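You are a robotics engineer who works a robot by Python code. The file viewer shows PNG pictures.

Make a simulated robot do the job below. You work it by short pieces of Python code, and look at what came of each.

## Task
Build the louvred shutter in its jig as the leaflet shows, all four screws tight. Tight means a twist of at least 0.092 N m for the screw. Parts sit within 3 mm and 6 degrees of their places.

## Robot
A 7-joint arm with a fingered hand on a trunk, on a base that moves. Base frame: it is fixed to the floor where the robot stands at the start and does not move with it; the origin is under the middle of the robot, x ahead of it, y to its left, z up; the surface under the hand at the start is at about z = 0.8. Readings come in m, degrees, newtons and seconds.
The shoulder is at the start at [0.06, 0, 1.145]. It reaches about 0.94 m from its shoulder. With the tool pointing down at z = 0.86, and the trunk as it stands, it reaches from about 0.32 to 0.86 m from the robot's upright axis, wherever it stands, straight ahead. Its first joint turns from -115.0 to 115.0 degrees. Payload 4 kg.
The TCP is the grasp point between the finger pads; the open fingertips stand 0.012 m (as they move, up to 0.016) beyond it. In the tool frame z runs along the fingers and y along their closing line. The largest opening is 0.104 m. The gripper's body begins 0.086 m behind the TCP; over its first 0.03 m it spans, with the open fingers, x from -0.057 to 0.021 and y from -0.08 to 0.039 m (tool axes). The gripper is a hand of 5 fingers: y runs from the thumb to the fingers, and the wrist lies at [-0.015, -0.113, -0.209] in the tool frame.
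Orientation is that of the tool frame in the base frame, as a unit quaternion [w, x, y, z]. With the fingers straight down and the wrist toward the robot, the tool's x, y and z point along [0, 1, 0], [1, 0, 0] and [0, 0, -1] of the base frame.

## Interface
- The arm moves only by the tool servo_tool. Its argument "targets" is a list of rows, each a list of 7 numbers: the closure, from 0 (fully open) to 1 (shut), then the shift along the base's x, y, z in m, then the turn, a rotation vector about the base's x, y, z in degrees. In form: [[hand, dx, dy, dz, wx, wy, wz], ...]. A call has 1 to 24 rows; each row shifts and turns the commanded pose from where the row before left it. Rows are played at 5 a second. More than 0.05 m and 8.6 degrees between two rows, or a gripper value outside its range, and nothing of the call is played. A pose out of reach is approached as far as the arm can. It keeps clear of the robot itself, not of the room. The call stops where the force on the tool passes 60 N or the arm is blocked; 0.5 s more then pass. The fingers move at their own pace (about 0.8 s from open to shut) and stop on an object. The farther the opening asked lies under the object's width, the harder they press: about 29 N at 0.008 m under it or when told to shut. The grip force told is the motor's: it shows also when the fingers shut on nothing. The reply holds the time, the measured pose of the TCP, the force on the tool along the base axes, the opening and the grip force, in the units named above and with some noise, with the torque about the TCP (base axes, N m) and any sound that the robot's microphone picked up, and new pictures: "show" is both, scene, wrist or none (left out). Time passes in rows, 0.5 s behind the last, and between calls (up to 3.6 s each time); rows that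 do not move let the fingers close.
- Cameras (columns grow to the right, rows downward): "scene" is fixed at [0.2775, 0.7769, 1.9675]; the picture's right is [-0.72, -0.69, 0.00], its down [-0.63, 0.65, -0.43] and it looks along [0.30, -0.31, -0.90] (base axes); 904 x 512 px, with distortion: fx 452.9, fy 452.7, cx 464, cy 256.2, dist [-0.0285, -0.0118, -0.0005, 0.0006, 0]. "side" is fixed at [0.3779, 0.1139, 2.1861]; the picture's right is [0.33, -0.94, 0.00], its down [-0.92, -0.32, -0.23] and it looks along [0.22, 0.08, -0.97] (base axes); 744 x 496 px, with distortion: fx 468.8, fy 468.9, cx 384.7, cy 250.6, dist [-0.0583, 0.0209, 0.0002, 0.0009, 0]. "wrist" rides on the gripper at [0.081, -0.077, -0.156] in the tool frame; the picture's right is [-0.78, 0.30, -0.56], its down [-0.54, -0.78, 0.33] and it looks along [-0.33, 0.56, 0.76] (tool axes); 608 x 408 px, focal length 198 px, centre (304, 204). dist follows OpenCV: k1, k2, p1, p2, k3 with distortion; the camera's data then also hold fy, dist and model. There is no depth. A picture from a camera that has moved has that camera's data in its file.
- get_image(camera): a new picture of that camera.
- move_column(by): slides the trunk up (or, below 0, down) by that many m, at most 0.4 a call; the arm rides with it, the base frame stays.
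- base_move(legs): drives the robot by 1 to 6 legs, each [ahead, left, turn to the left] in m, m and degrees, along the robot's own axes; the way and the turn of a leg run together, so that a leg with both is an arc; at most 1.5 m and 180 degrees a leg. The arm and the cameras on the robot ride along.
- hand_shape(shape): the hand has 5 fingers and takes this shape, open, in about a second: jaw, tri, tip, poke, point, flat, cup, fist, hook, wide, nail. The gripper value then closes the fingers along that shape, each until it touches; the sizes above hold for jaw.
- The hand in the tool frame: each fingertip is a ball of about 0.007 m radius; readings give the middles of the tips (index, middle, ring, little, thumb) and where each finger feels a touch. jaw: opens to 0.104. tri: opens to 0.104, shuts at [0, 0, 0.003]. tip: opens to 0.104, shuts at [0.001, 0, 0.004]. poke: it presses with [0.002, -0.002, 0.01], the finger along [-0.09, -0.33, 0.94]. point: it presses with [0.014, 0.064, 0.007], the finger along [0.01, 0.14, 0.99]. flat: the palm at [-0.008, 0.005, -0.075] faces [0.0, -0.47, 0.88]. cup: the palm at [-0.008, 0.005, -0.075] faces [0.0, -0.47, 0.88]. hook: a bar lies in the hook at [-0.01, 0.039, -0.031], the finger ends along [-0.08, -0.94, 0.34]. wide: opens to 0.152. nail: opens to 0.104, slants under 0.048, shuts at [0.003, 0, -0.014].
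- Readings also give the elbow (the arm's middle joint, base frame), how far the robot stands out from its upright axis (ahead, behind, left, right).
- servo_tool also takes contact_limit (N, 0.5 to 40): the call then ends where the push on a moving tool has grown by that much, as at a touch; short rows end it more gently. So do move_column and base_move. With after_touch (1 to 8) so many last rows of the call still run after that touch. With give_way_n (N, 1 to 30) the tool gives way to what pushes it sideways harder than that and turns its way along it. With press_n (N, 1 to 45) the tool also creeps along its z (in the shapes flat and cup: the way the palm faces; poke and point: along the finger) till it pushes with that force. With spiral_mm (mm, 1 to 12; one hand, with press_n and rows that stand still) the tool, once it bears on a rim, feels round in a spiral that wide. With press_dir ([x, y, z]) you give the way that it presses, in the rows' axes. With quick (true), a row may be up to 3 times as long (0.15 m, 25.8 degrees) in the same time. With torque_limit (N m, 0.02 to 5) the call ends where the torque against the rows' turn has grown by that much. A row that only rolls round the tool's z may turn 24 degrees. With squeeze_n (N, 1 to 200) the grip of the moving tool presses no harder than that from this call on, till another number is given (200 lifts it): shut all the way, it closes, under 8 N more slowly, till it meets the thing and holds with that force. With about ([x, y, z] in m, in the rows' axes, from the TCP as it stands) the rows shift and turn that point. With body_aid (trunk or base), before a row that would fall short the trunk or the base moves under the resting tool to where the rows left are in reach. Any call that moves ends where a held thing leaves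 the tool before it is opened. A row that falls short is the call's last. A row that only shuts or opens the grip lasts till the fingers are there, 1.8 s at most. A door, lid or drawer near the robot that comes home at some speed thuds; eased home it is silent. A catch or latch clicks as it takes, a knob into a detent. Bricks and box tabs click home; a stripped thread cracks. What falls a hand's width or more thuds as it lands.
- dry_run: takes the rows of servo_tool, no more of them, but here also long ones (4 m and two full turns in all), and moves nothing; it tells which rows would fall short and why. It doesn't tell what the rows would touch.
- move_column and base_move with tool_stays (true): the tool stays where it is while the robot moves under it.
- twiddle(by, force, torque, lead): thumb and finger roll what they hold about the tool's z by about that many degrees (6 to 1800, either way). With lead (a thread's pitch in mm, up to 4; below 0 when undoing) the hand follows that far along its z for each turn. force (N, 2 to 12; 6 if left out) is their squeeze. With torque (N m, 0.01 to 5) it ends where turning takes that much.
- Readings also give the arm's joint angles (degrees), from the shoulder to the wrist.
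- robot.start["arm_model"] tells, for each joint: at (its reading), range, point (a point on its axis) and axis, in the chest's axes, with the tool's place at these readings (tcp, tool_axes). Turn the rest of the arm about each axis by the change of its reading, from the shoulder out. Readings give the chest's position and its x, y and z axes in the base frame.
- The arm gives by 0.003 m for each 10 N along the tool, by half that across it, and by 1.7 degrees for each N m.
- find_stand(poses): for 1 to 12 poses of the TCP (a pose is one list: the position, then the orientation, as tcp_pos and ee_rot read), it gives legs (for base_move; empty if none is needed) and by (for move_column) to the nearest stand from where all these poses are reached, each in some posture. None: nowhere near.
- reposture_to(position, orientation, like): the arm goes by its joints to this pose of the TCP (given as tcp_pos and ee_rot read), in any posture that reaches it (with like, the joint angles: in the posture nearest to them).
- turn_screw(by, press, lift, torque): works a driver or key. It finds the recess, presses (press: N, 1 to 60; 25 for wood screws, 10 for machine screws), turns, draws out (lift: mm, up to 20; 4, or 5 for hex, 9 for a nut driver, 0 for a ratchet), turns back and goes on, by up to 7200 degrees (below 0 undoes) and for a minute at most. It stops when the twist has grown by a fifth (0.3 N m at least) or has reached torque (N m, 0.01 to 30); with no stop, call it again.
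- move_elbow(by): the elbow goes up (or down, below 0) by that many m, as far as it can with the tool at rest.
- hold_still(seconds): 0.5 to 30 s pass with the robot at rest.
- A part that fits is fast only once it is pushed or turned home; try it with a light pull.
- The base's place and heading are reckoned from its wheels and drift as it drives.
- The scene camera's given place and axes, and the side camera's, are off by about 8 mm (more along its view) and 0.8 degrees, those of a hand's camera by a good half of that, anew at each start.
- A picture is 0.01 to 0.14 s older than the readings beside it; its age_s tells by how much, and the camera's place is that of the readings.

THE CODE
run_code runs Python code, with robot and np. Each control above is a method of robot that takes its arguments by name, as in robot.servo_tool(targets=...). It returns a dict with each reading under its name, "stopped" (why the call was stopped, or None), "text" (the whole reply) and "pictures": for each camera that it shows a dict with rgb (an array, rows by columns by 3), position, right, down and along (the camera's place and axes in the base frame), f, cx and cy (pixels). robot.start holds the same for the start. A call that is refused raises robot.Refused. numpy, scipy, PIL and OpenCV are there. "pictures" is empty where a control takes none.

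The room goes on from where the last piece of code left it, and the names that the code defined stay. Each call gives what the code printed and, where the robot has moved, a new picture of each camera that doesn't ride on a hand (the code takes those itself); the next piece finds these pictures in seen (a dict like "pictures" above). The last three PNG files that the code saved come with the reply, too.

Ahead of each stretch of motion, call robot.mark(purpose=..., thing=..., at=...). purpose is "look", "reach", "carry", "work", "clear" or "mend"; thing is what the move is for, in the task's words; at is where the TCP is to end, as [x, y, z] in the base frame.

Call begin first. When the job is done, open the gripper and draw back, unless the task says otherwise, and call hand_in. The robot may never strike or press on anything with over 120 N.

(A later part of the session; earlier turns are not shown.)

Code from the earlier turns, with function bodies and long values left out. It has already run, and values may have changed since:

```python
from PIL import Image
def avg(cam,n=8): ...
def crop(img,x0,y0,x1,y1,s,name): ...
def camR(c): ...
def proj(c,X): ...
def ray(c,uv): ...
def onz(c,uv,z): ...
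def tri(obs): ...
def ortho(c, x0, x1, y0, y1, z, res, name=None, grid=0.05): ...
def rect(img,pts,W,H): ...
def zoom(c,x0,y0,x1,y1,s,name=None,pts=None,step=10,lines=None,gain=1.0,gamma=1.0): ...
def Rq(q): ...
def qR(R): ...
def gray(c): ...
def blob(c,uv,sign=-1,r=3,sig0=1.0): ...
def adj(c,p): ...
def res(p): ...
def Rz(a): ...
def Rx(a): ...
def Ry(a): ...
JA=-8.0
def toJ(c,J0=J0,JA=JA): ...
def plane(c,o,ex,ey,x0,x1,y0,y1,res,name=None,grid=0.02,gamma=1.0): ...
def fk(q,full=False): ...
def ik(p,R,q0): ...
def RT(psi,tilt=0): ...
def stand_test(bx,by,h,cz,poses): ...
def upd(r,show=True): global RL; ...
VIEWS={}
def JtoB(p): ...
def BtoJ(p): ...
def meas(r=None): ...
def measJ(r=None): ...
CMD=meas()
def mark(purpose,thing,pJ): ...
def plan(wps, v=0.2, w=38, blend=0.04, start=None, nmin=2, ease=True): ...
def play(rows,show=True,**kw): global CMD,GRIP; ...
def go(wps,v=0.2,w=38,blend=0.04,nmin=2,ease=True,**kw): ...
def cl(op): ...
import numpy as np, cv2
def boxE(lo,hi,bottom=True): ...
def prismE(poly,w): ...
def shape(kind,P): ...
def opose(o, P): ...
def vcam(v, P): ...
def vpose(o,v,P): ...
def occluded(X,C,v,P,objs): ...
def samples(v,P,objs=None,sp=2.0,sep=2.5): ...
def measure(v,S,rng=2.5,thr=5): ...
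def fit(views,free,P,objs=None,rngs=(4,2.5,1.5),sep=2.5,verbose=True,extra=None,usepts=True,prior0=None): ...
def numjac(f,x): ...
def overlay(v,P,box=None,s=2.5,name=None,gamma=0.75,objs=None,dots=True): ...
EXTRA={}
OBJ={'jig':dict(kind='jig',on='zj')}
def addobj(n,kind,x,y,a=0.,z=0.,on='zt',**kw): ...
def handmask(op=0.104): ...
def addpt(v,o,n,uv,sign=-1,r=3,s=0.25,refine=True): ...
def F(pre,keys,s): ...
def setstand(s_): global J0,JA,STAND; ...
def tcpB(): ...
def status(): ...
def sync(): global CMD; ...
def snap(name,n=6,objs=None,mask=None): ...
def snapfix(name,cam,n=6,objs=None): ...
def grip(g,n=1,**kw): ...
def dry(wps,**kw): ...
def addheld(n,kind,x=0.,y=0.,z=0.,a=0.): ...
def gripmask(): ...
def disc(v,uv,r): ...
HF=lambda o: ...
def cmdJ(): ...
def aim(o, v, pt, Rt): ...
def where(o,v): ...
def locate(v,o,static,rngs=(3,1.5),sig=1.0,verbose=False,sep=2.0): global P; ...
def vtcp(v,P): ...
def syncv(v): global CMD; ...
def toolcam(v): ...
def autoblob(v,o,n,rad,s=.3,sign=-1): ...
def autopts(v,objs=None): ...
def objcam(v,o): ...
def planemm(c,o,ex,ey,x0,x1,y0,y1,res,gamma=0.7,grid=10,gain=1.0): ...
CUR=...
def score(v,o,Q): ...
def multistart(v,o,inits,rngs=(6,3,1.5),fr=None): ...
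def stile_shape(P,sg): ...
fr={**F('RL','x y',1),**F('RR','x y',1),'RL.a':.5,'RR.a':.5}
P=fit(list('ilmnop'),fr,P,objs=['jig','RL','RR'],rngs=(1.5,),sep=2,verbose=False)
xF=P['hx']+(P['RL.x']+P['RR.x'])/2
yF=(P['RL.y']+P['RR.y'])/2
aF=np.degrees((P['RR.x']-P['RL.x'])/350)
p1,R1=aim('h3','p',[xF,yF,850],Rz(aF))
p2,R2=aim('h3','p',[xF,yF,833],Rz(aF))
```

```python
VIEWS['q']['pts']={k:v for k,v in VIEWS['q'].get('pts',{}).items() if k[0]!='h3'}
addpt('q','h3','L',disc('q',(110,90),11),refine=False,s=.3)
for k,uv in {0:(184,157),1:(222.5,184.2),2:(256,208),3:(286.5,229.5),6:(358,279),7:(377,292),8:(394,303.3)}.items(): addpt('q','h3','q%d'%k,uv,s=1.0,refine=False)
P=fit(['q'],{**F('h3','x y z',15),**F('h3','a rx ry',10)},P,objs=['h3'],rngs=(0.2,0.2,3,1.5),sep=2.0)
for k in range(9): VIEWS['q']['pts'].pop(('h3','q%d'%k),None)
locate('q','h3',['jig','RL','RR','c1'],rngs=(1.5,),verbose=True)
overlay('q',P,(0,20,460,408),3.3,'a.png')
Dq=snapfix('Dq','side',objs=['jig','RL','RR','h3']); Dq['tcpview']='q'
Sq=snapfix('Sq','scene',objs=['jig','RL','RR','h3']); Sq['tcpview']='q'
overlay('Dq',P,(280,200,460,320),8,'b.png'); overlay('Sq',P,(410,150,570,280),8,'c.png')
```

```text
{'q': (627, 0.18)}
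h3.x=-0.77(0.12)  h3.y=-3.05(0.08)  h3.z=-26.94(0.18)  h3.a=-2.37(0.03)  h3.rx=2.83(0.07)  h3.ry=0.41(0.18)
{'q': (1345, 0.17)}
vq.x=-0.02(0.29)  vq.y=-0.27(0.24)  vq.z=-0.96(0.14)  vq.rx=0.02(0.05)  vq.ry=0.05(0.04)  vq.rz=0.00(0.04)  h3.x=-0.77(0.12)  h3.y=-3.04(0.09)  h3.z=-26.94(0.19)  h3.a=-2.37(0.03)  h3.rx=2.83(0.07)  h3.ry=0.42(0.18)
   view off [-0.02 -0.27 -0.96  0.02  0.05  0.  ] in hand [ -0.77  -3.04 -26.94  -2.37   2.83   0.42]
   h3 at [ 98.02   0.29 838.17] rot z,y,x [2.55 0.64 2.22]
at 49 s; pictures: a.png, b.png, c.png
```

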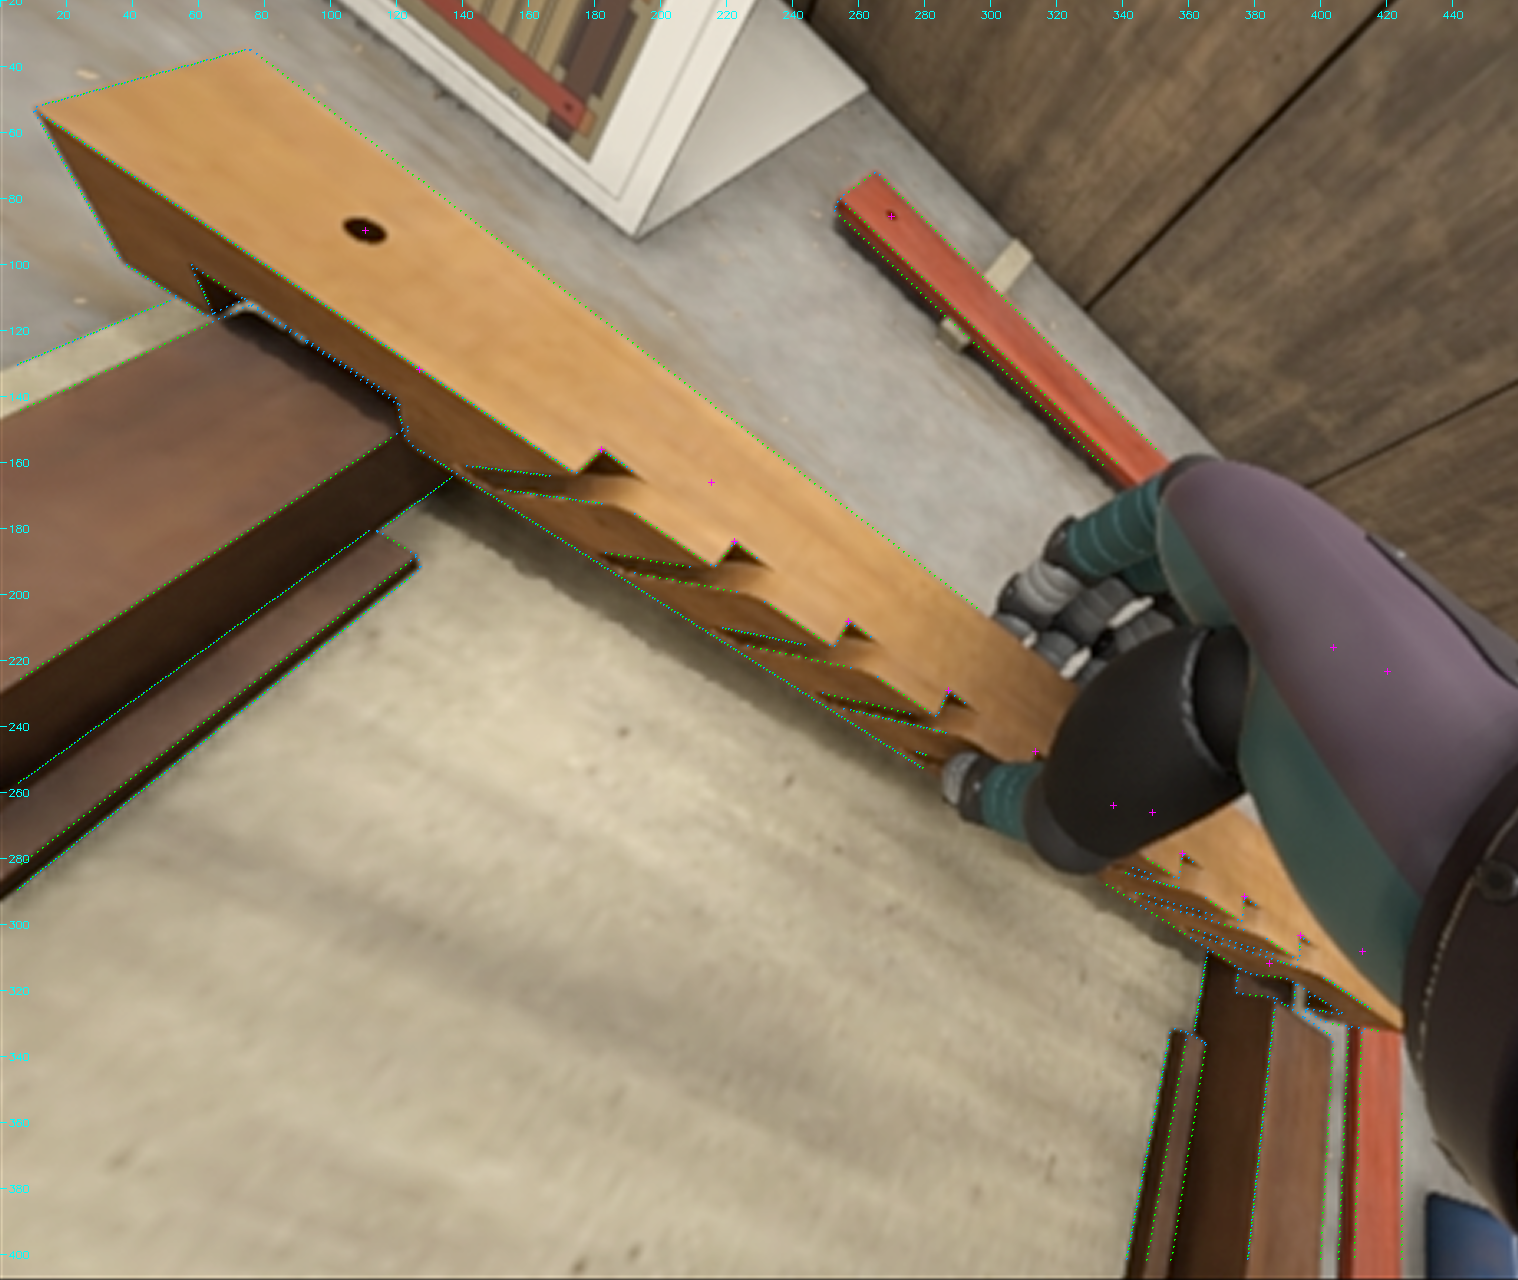

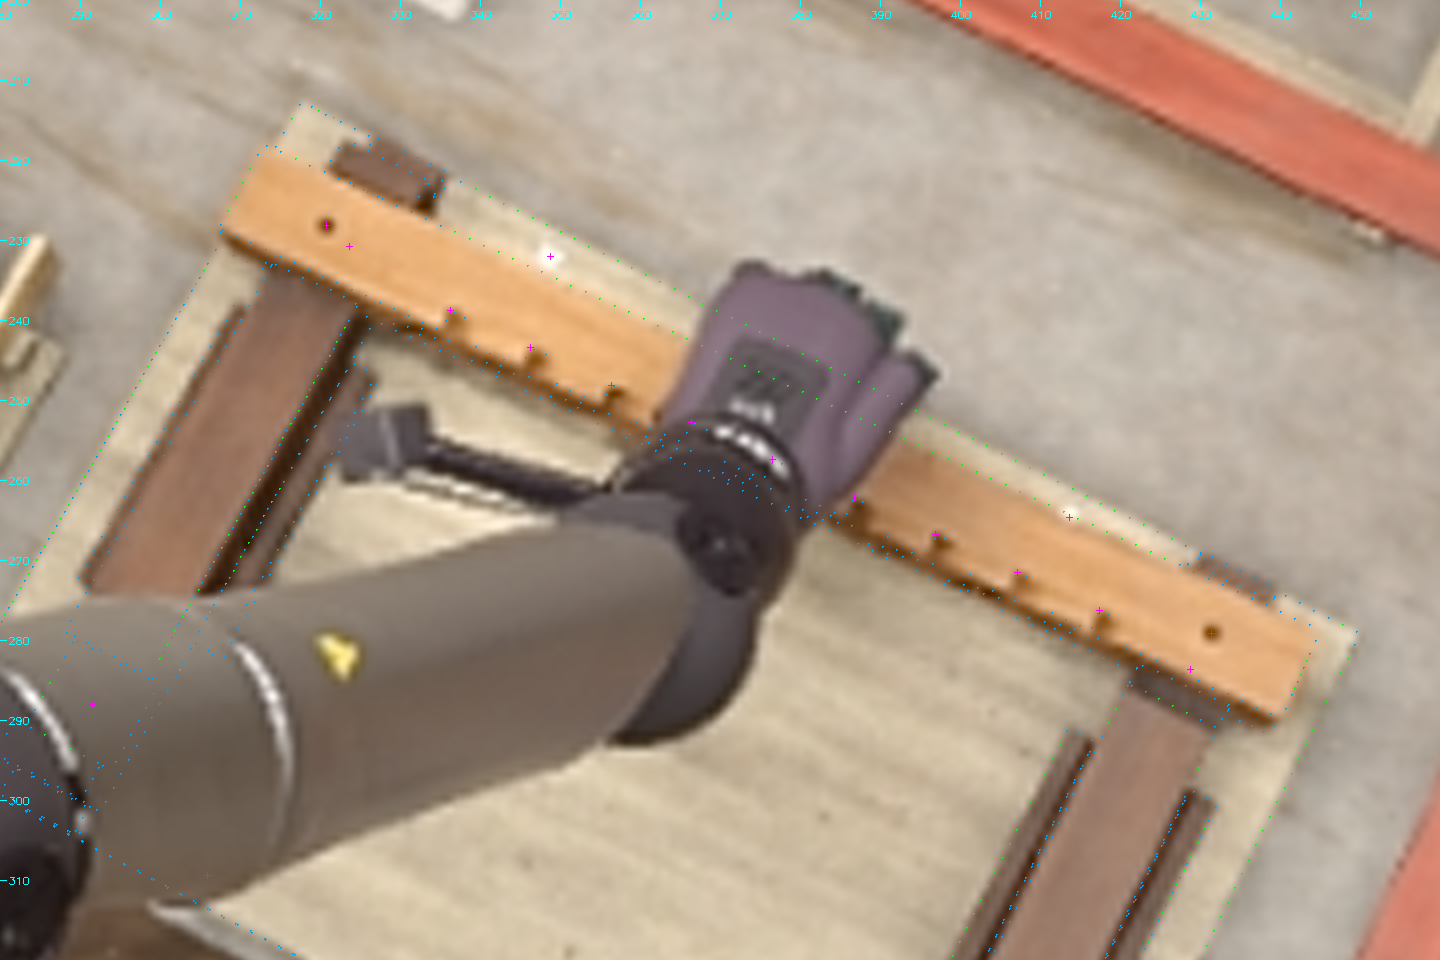

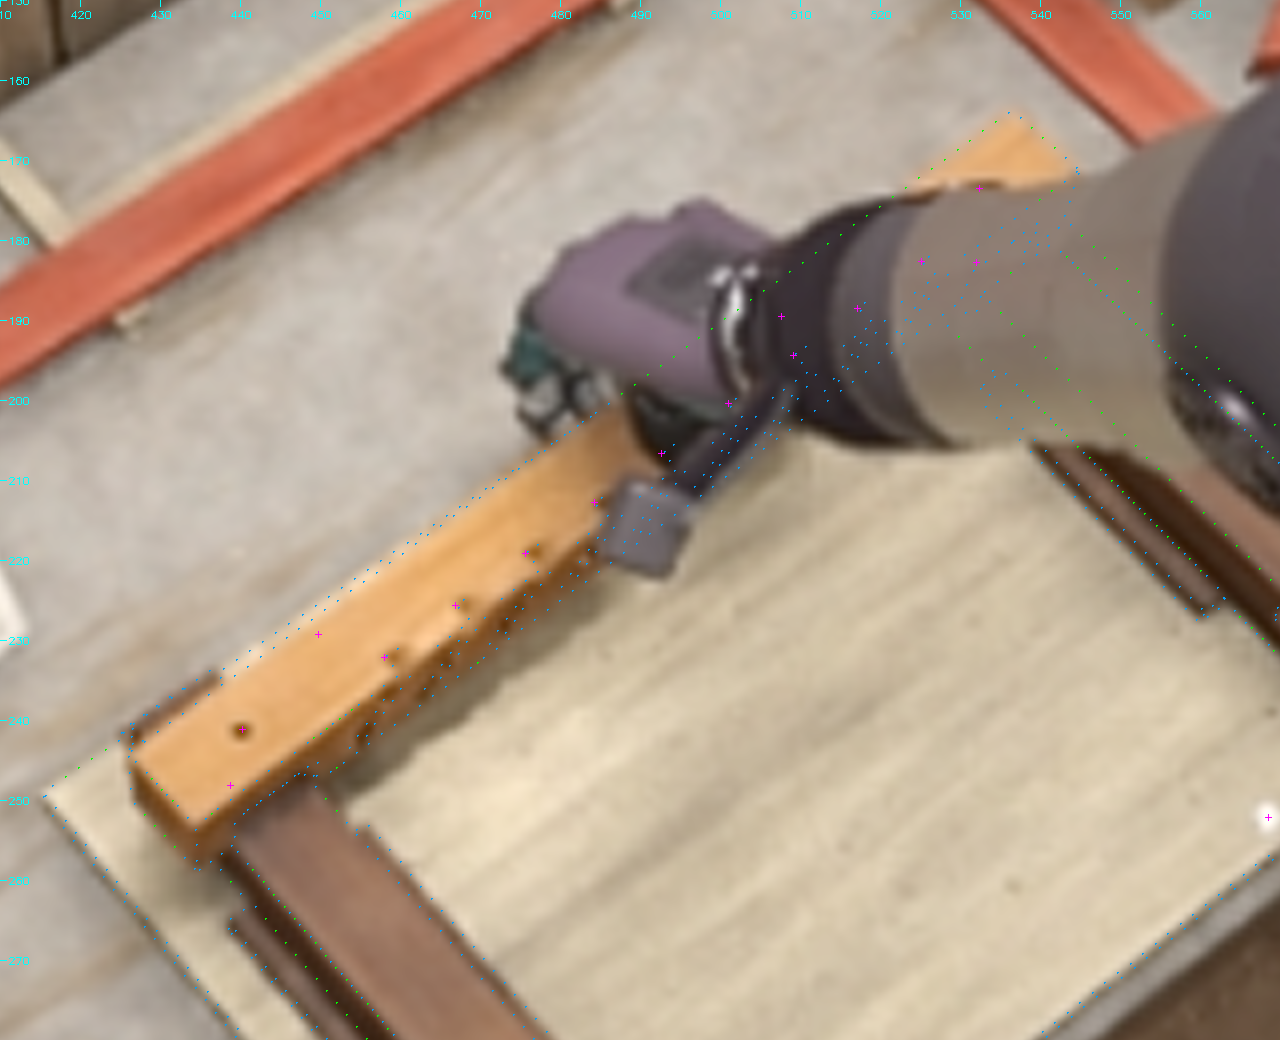

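```python
CMD=(CMD[0]-Rz(JA)@np.array([-0.19,0.36,4.89])/1000,CMD[1])
pc,Rc=cmdJ(); print(pc)
mark('mend','far stile',[0.0985,0.003,0.868])
go([(pc+[0,0,0.008],Rc,1.0),(pc+[-0.0002,-0.0003,0.008],Rz(-2.4)@Rx(-0.6)@Rc,1.0)],v=0.03,w=4,blend=0.002)
def held(v,o,static,inits=None,extra=()):
    global P
    snap(v,objs=CUR+[o],mask=gripmask()); locate(v,None,static)
    if inits: P=multistart(v,o,inits,rngs=(4,2.5,1.5))
    autopts(v); return locate(v,o,static,rngs=(2,1.5),verbose=True)
held('r','h3',['jig','RL','RR','c1'],[dict(rx=rx,a=a) for rx in(0.6,1.7,2.8) for a in(-2.4,-1.2)])
overlay('r',P,(0,20,460,408),3.3,'a.png')
```

```text
[0.09849771 0.0032963  0.8602032 ]
t 51.2 stop None p [0.6659, 0.255, 0.8683] F [1.0, -0.8, -3.6] T [0.12, 0.02, 0.14] op 0.023 gf 29.5 q [-17.8, 49.1, -23.7, 105.5, -54.0, -17.1, 62.2]
   {'touch': [[0.0055, 0.0156, 0.004], [-0.0109, 0.016, 0.0046], [-0.0269, 0.0158, 0.0006], [-0.0452, 0.0166, -0.0054], [-0.002, -0.0191, 0.0027]], "joints allow a turn about the tool's z of": [190.0, -340.0]}
   J [ 97.8   3.  867.5] rot(z,y,x) [ 2.82  0.23 -1.12] true-cmd [-0.5  0.  -0.7] [0.08 0.12 0.28]
   view off [-0.21  0.07  0.03  0.04  0.    0.01]
     [ -0.76  -3.02 -27.44  -0.19   3.77  -0.03] [506. 656.]
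     [ -0.72  -2.94 -27.56  -0.14   3.93  -0.05] [517. 656.]
     [ -0.65  -3.97 -26.45  -0.79   2.51  -0.77] [389. 644.]
     [ -0.74  -2.96 -27.68  -0.15   3.87   0.07] [511. 656.]
     [ -0.9   -3.19 -28.65  -1.57   4.05   6.04] [110. 707.]
     [ -0.74  -2.96 -27.68  -0.15   3.87   0.08] [511. 656.]
{'r': (1335, 0.22)}
vr.x=-0.06(0.31)  vr.y=0.06(0.24)  vr.z=0.07(0.14)  vr.rx=0.04(0.04)  vr.ry=0.03(0.05)  vr.rz=0.00(0.04)  h3.x=-0.71(0.12)  h3.y=-2.92(0.09)  h3.z=-27.49(0.21)  h3.a=-0.13(0.03)  h3.rx=3.95(0.07)  h3.ry=-0.13(0.17)
   view off [-0.06  0.06  0.07  0.04  0.03  0.  ] in hand [ -0.71  -2.92 -27.49  -0.13   3.95  -0.13]
   h3 at [ 97.04  -0.29 840.06] rot z,y,x [2.68 0.31 2.87]
at 51 s; pictures: scene, side, a.png
```

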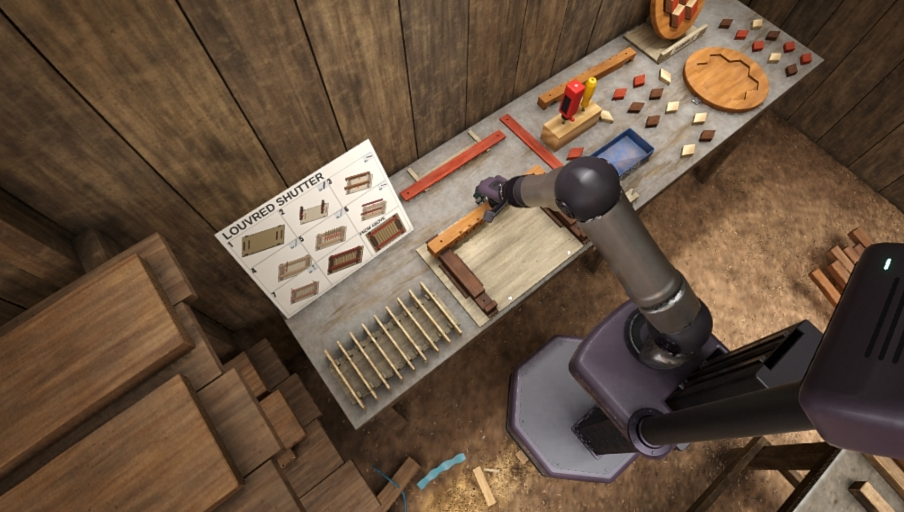

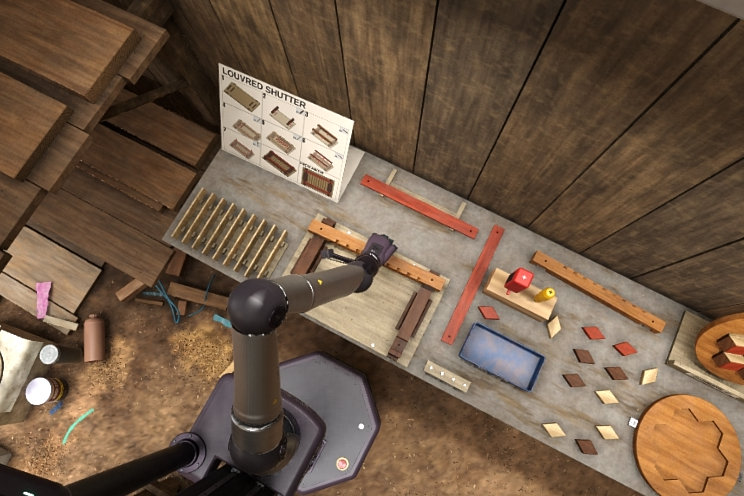

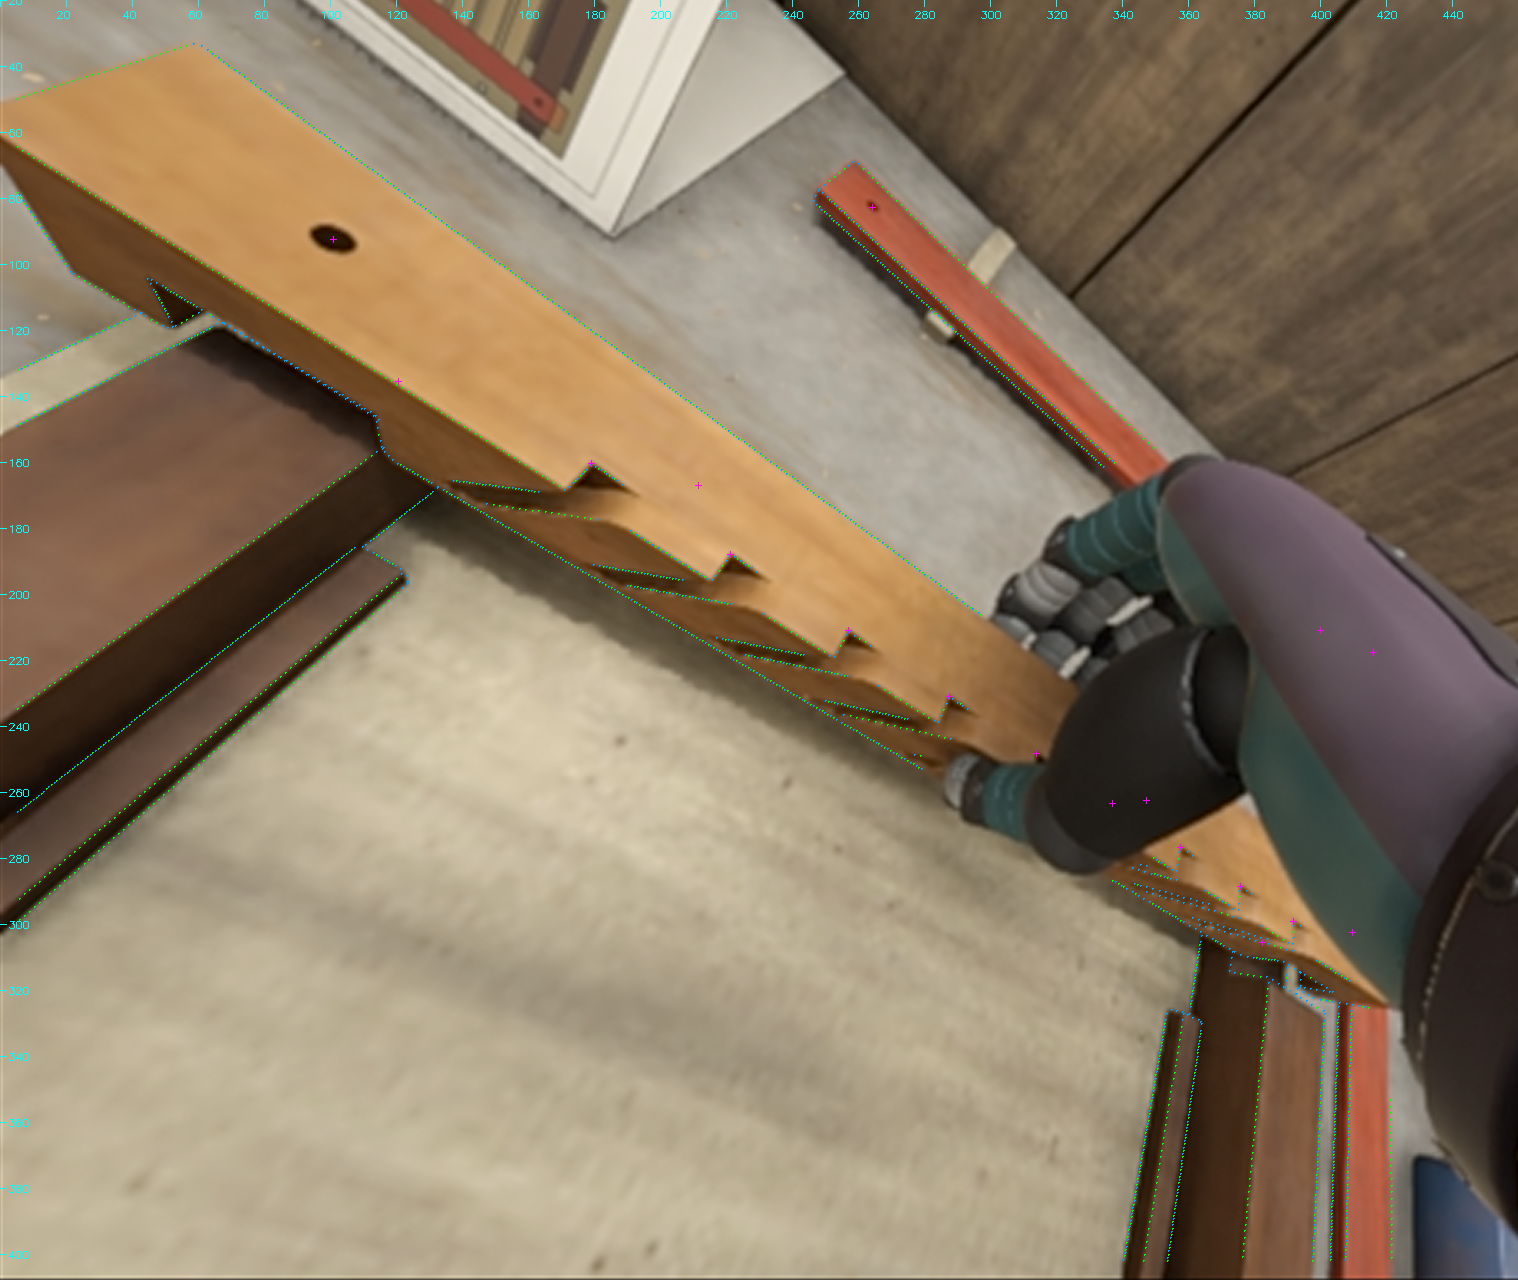

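```python
Dr=snapfix('Dr','side',objs=['jig','RL','RR','h3']); Dr['tcpview']='r'
Sr=snapfix('Sr','scene',objs=['jig','RL','RR','h3']); Sr['tcpview']='r'
for v in 'pqr':
    Q=fit([v],{**F('RR','x y z',3),**F('RR','a rx',2)},P,objs=['RR'],rngs=(2.5,1.5),sep=2)
a=overlay('r',P,(330,280,440,408),7,dots=False); b=overlay('q',P,(330,280,440,408),7,dots=False)
Image.fromarray(np.hstack([b,a])).save('a.png')
overlay('Dr',P,(380,255,460,370),10,'b.png')
```

```text
{'p': (99, 0.16)}
RR.x=-0.82(0.65)  RR.y=-175.92(1.70)  RR.z=0.23(1.30)  RR.a=90.78(1.10)  RR.rx=-0.07(0.95)
{'q': (101, 0.18)}
RR.x=-0.34(0.57)  RR.y=-175.31(1.69)  RR.z=0.69(1.18)  RR.a=90.32(1.12)  RR.rx=0.27(0.89)
{'r': (89, 0.21)}
RR.x=-0.83(0.68)  RR.y=-177.14(1.99)  RR.z=-0.14(1.41)  RR.a=90.35(1.39)  RR.rx=0.40(1.01)
at 51 s; pictures: a.png, b.png
```

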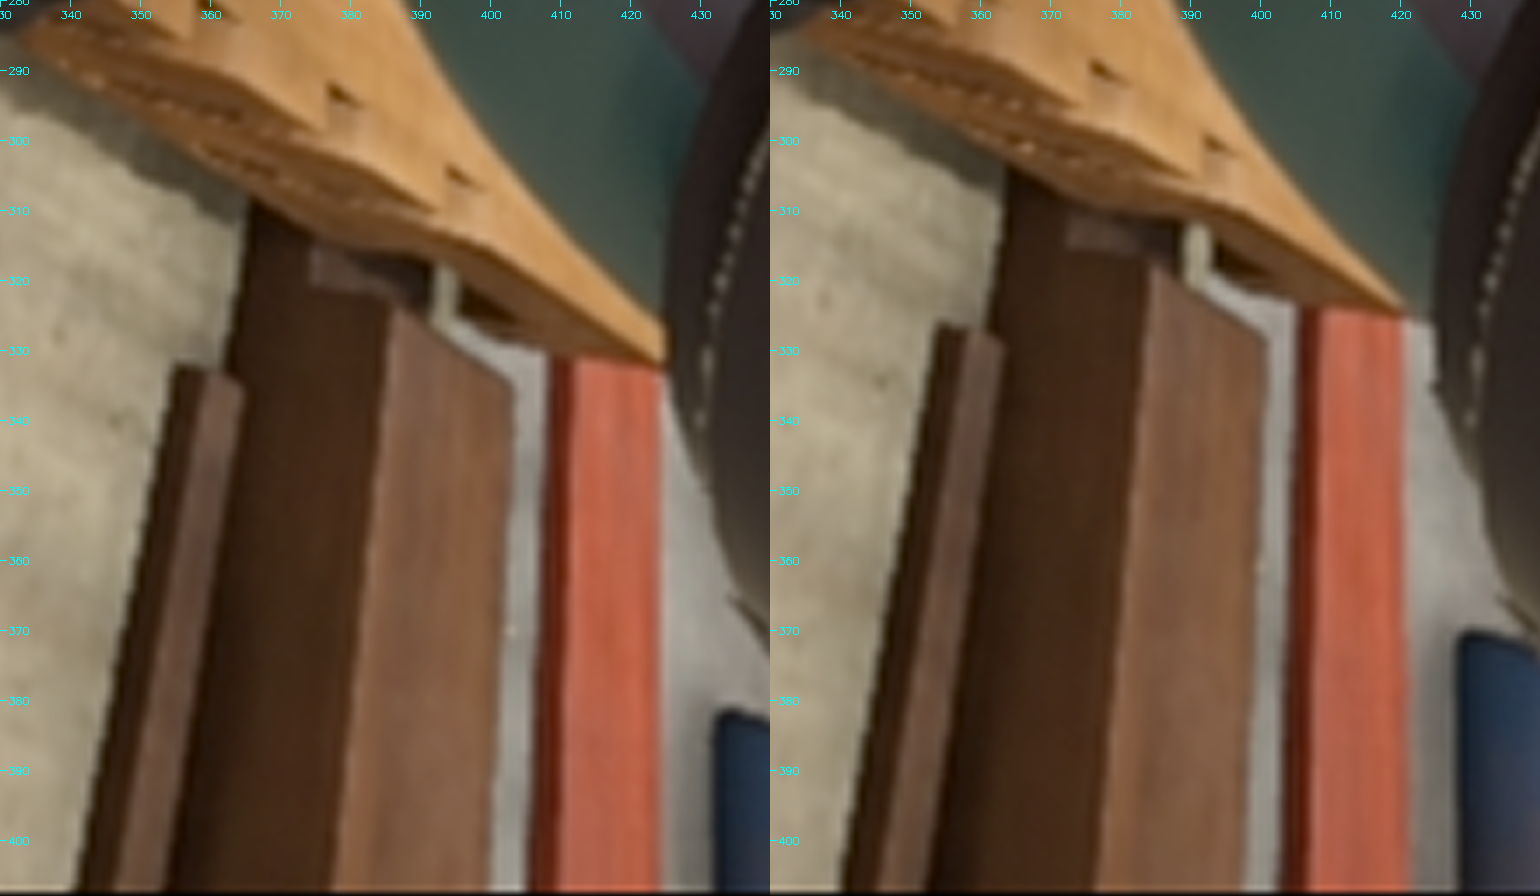

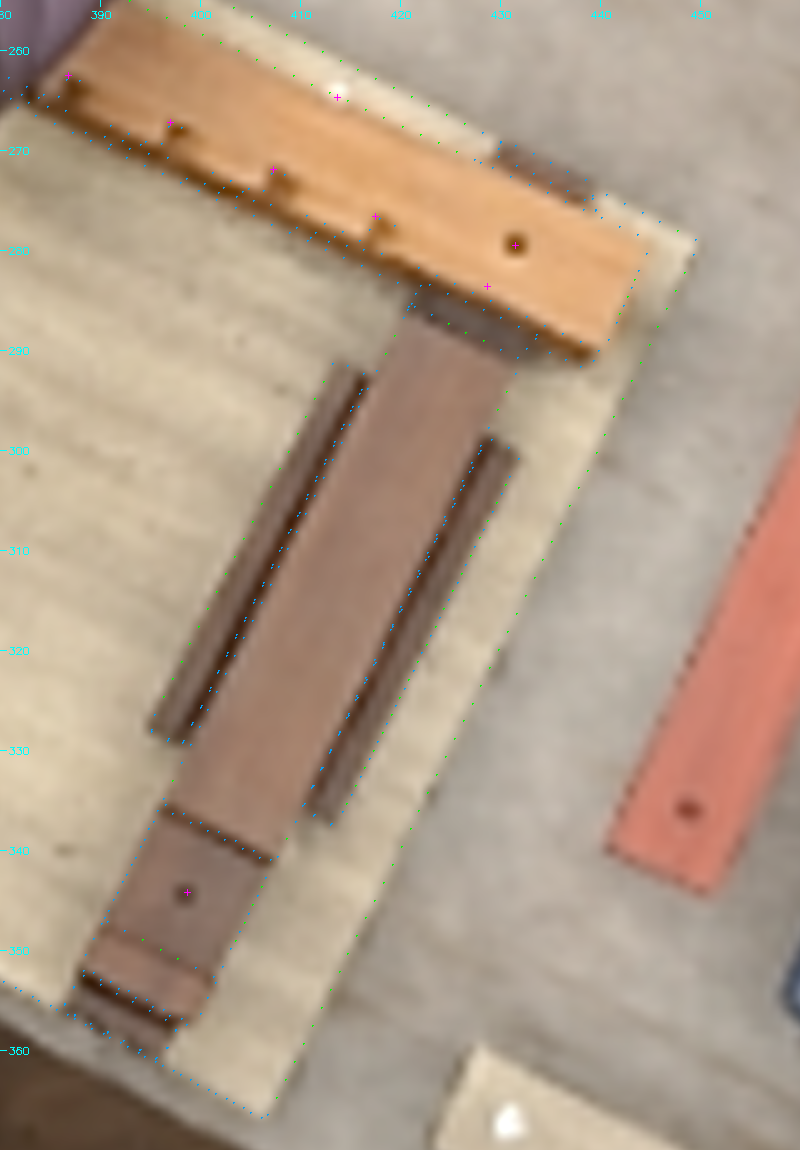

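```python
syncv('r'); pc,Rc=cmdJ()
go([(pc+[0.0008,0,-0.0015],Rz(-0.7)@Rx(-1.8)@Rc,1.0)],v=0.03,w=3,nmin=4)
held('s','h3',['jig','RL','RR','c1'],[dict(rx=rx,a=a) for rx in(2.,4.) for a in(-2.4,-1,0.5)])
overlay('s',P,(0,20,460,408),3.3,'a.png')
```

```text
seen-cmd [-0.58  0.19 -0.72] [0.12 0.15 0.28]
t 52.4 stop None p [0.6674, 0.2544, 0.8667] F [-0.4, 0.0, -2.4] T [0.05, -0.09, 0.0] op 0.0227 gf 28.4 q [-20.0, 49.7, -25.1, 105.3, -52.0, -15.6, 61.7]
   {'touch': [[0.0051, 0.0177, 0.0044], [-0.0111, 0.016, 0.0042], [-0.0272, 0.0154, 0.0007], None, [-0.0004, -0.02, 0.0026]], "joints allow a turn about the tool's z of": [190.0, -340.0]}
   J [ 98.6   4.7 867.5] rot(z,y,x) [ 2.01  0.39 -2.87] true-cmd [0.1 1.5 1.5] [ 0.01  0.09 -0.12]
   view off [ 0.3  -0.71 -1.05  0.13 -0.05  0.07]
     [ -0.88  -2.67 -27.59  -3.54   2.85   0.34] [539. 677.]
     [ -0.29  -2.05 -27.33  -0.76   2.62   0.79] [ 93. 671.]
     [  1.76  -2.54 -24.13   0.36   0.84  -2.96] [ 88. 621.]
     [ -0.88  -2.66 -27.59  -3.53   2.85   0.35] [540. 677.]
     [  1.9   -2.27 -26.47  -1.45   2.69  -4.83] [114. 658.]
     [ -2.07  -0.1  -25.71   0.75   4.25   3.02] [ 80. 655.]
{'s': (1375, 0.23)}
vs.x=0.20(0.23)  vs.y=-0.73(0.24)  vs.z=-0.97(0.15)  vs.rx=0.15(0.05)  vs.ry=-0.04(0.04)  vs.rz=-0.00(0.05)  h3.x=-0.87(0.13)  h3.y=-2.67(0.09)  h3.z=-27.55(0.19)  h3.a=-3.53(0.04)  h3.rx=2.86(0.07)  h3.ry=0.31(0.18)
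   view off [ 0.2  -0.73 -0.97  0.15 -0.04 -0.  ] in hand [ -0.87  -2.67 -27.55  -3.53   2.86   0.31]
   h3 at [ 97.98   0.32 838.94] rot z,y,x [-1.56  0.58  0.15]
at 52 s; pictures: scene, side, a.png
```

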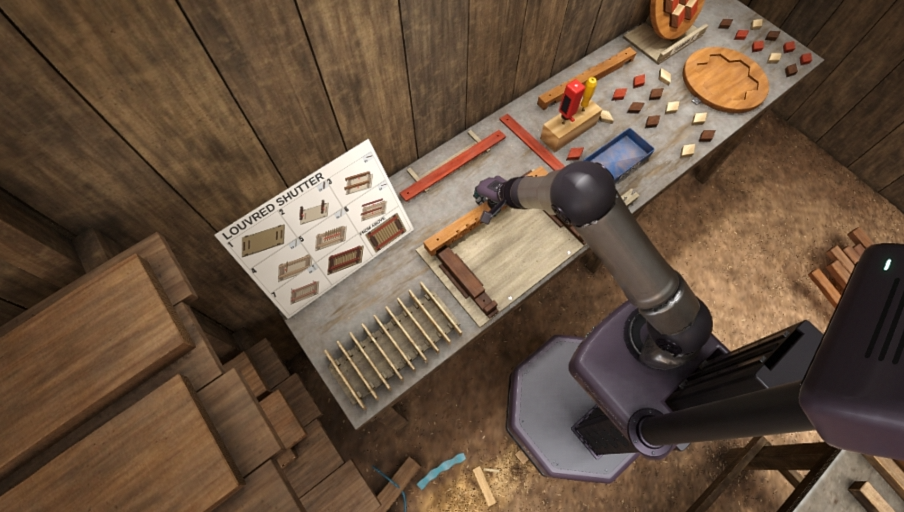

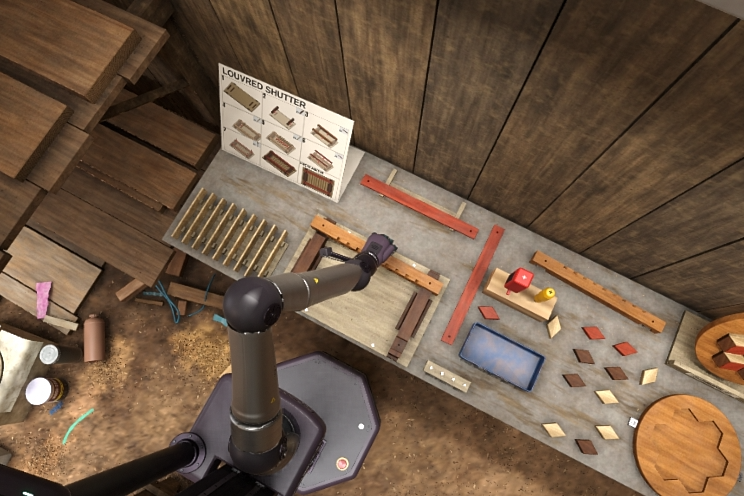

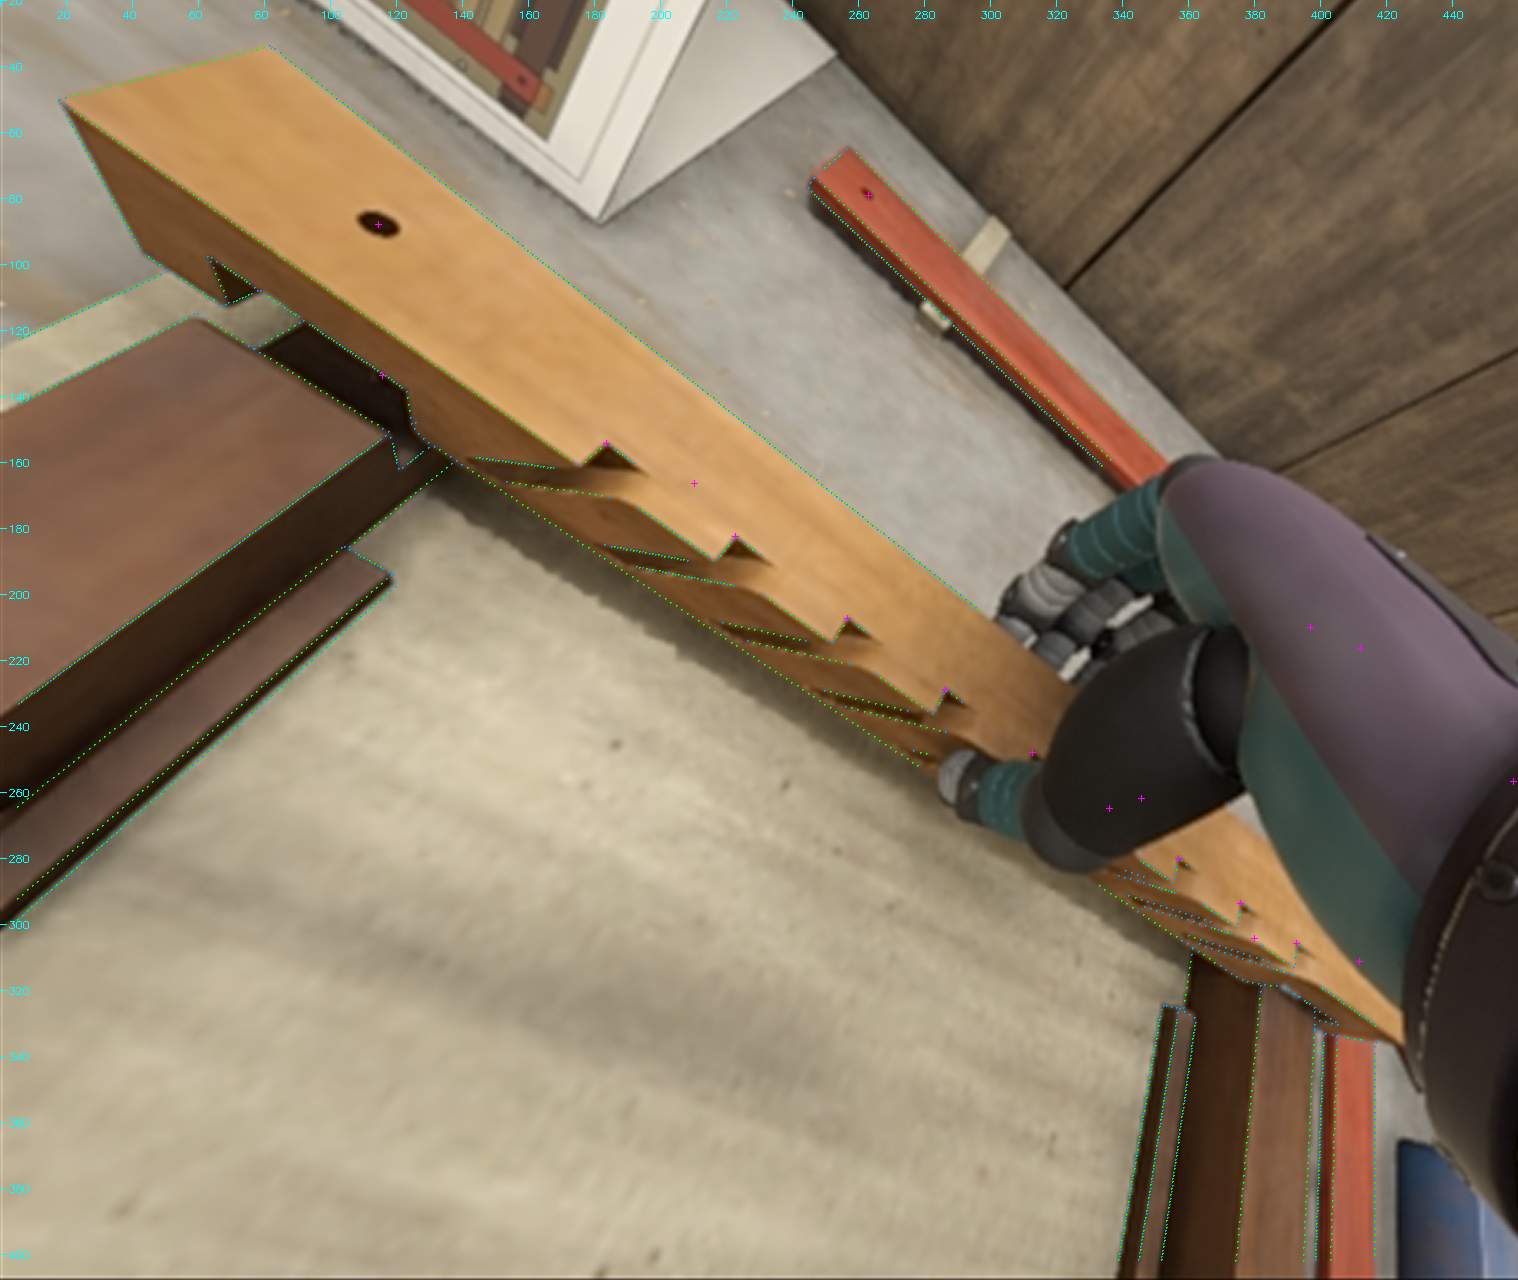

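```python
upd(robot.hold_still(seconds=0.8))
held('t','h3',['jig','RL','RR','c1'],[dict(a=a) for a in(-4.5,-3.5,-2.4,-1.2)])
```

```text
t 53.2 stop None p [0.6674, 0.2542, 0.8666] F [0.7, 0.5, -3.0] T [0.06, -0.02, -0.02] op 0.023 gf 28.9 q [-20.1, 49.7, -25.2, 105.3, -51.9, -15.5, 61.7]
   {'mean force': [0.02, 0.6, -2.92], 'touch': [[0.0057, 0.0174, 0.0044], [-0.0096, 0.0157, 0.0038], [-0.0259, 0.0152, 0.0005], None, [-0.0005, -0.0193, 0.0027]]}
   view off [-0.1   0.36 -1.13  0.04 -0.05  0.07]
     [ -0.92  -2.39 -27.6   -3.64   2.63   0.28] [541. 682.]
     [ -0.92  -2.39 -27.6   -3.64   2.63   0.28] [541. 682.]
     [ -0.92  -2.39 -27.59  -3.64   2.63   0.27] [541. 682.]
     [  1.3   -2.09 -25.93  -1.49   2.05  -3.31] [117. 656.]
{'t': (1380, 0.28)}
vt.x=-0.12(0.22)  vt.y=0.34(0.27)  vt.z=-1.12(0.16)  vt.rx=0.04(0.05)  vt.ry=-0.05(0.04)  vt.rz=0.03(0.05)  h3.x=-0.92(0.12)  h3.y=-2.38(0.09)  h3.z=-27.55(0.19)  h3.a=-3.63(0.03)  h3.rx=2.65(0.07)  h3.ry=0.24(0.18)
   view off [-0.12  0.34 -1.12  0.04 -0.05  0.03] in hand [ -0.92  -2.38 -27.55  -3.63   2.65   0.24]
   h3 at [ 97.58  -0.16 838.81] rot z,y,x [-1.67  0.57 -0.2 ]
at 53 s; pictures: scene, side
```

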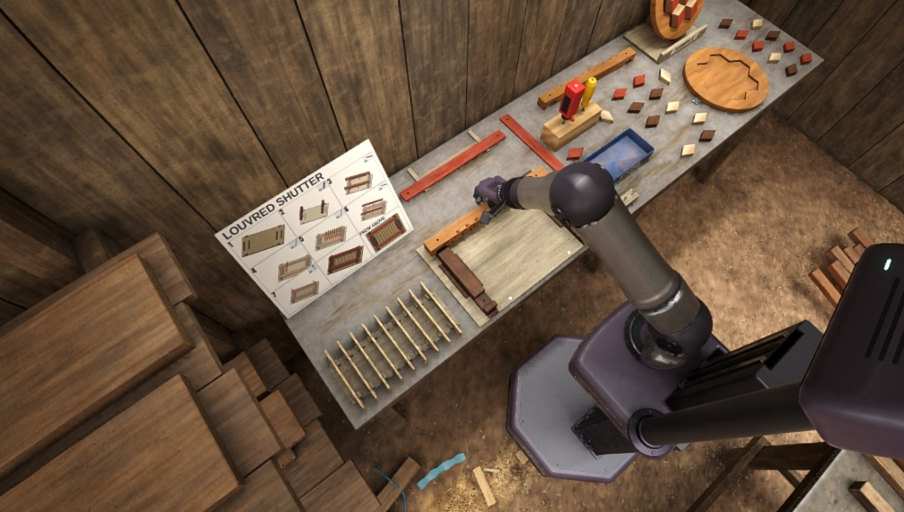

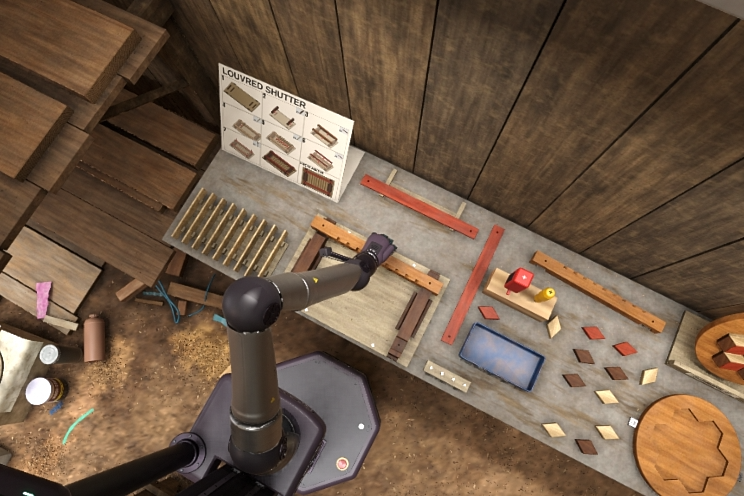

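```python
syncv('t'); mark('carry','far stile',[0.0985,0.003,0.838])
p1,R1=aim('h3','t',[97.6,-0.2,837],Rz(0.0)); p2,R2=aim('h3','t',[97.6,-0.2,833],Rz(0.0))
go([(p1,R1,1.0),(p2,R2,1.0)],v=0.02,w=2.5,blend=0.001)
held('u','h3',['jig','RL','RR','c1'],[dict(a=a) for a in(-4.5,-3.5,-2.4)])
overlay('u',P,(0,20,460,408),3.3,'a.png')
```

```text
seen-cmd [0.09 0.43 0.21] [ 0.02  0.11 -0.14]
t 54.8 stop None p [0.6653, 0.2543, 0.8612] F [-0.5, -0.6, -3.8] T [0.01, 0.0, -0.03] op 0.0229 gf 29.2 q [-20.5, 50.7, -26.2, 105.4, -51.0, -17.8, 59.9]
   {'touch': [[0.006, 0.0171, 0.0047], [-0.0102, 0.0167, 0.0044], [-0.0267, 0.0155, -0.0004], [-0.0419, 0.0139, -0.0066], [-0.0001, -0.0191, 0.0035]], "joints allow a turn about the tool's z of": [190.0, -340.0]}
   J [ 97.4   4.6 860.7] rot(z,y,x) [ 3.57 -0.   -2.84] true-cmd [-0.8  1.1  0.2] [-0.2   0.23 -0.07]
   view off [ 0.34 -1.13  0.86 -0.01 -0.04  0.04]
     [ -1.    -2.84 -27.6   -3.8    1.7    0.34] [484. 622.]
     [ -1.    -2.84 -27.6   -3.8    1.7    0.34] [484. 622.]
     [ -1.    -2.83 -27.6   -3.8    1.7    0.34] [484. 622.]
{'u': (1314, 0.27)}
vu.x=0.32(0.22)  vu.y=-1.21(0.24)  vu.z=0.87(0.15)  vu.rx=0.01(0.05)  vu.ry=-0.04(0.04)  vu.rz=0.01(0.05)  h3.x=-1.00(0.13)  h3.y=-2.82(0.09)  h3.z=-27.56(0.18)  h3.a=-3.80(0.03)  h3.rx=1.70(0.07)  h3.ry=0.32(0.21)
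   view off [ 0.32 -1.21  0.87  0.01 -0.04  0.01] in hand [ -1.    -2.82 -27.56  -3.8    1.7    0.32]
   h3 at [ 97.07  -0.77 834.18] rot z,y,x [-0.23  0.27 -1.13]
at 55 s; pictures: scene, side, a.png
```

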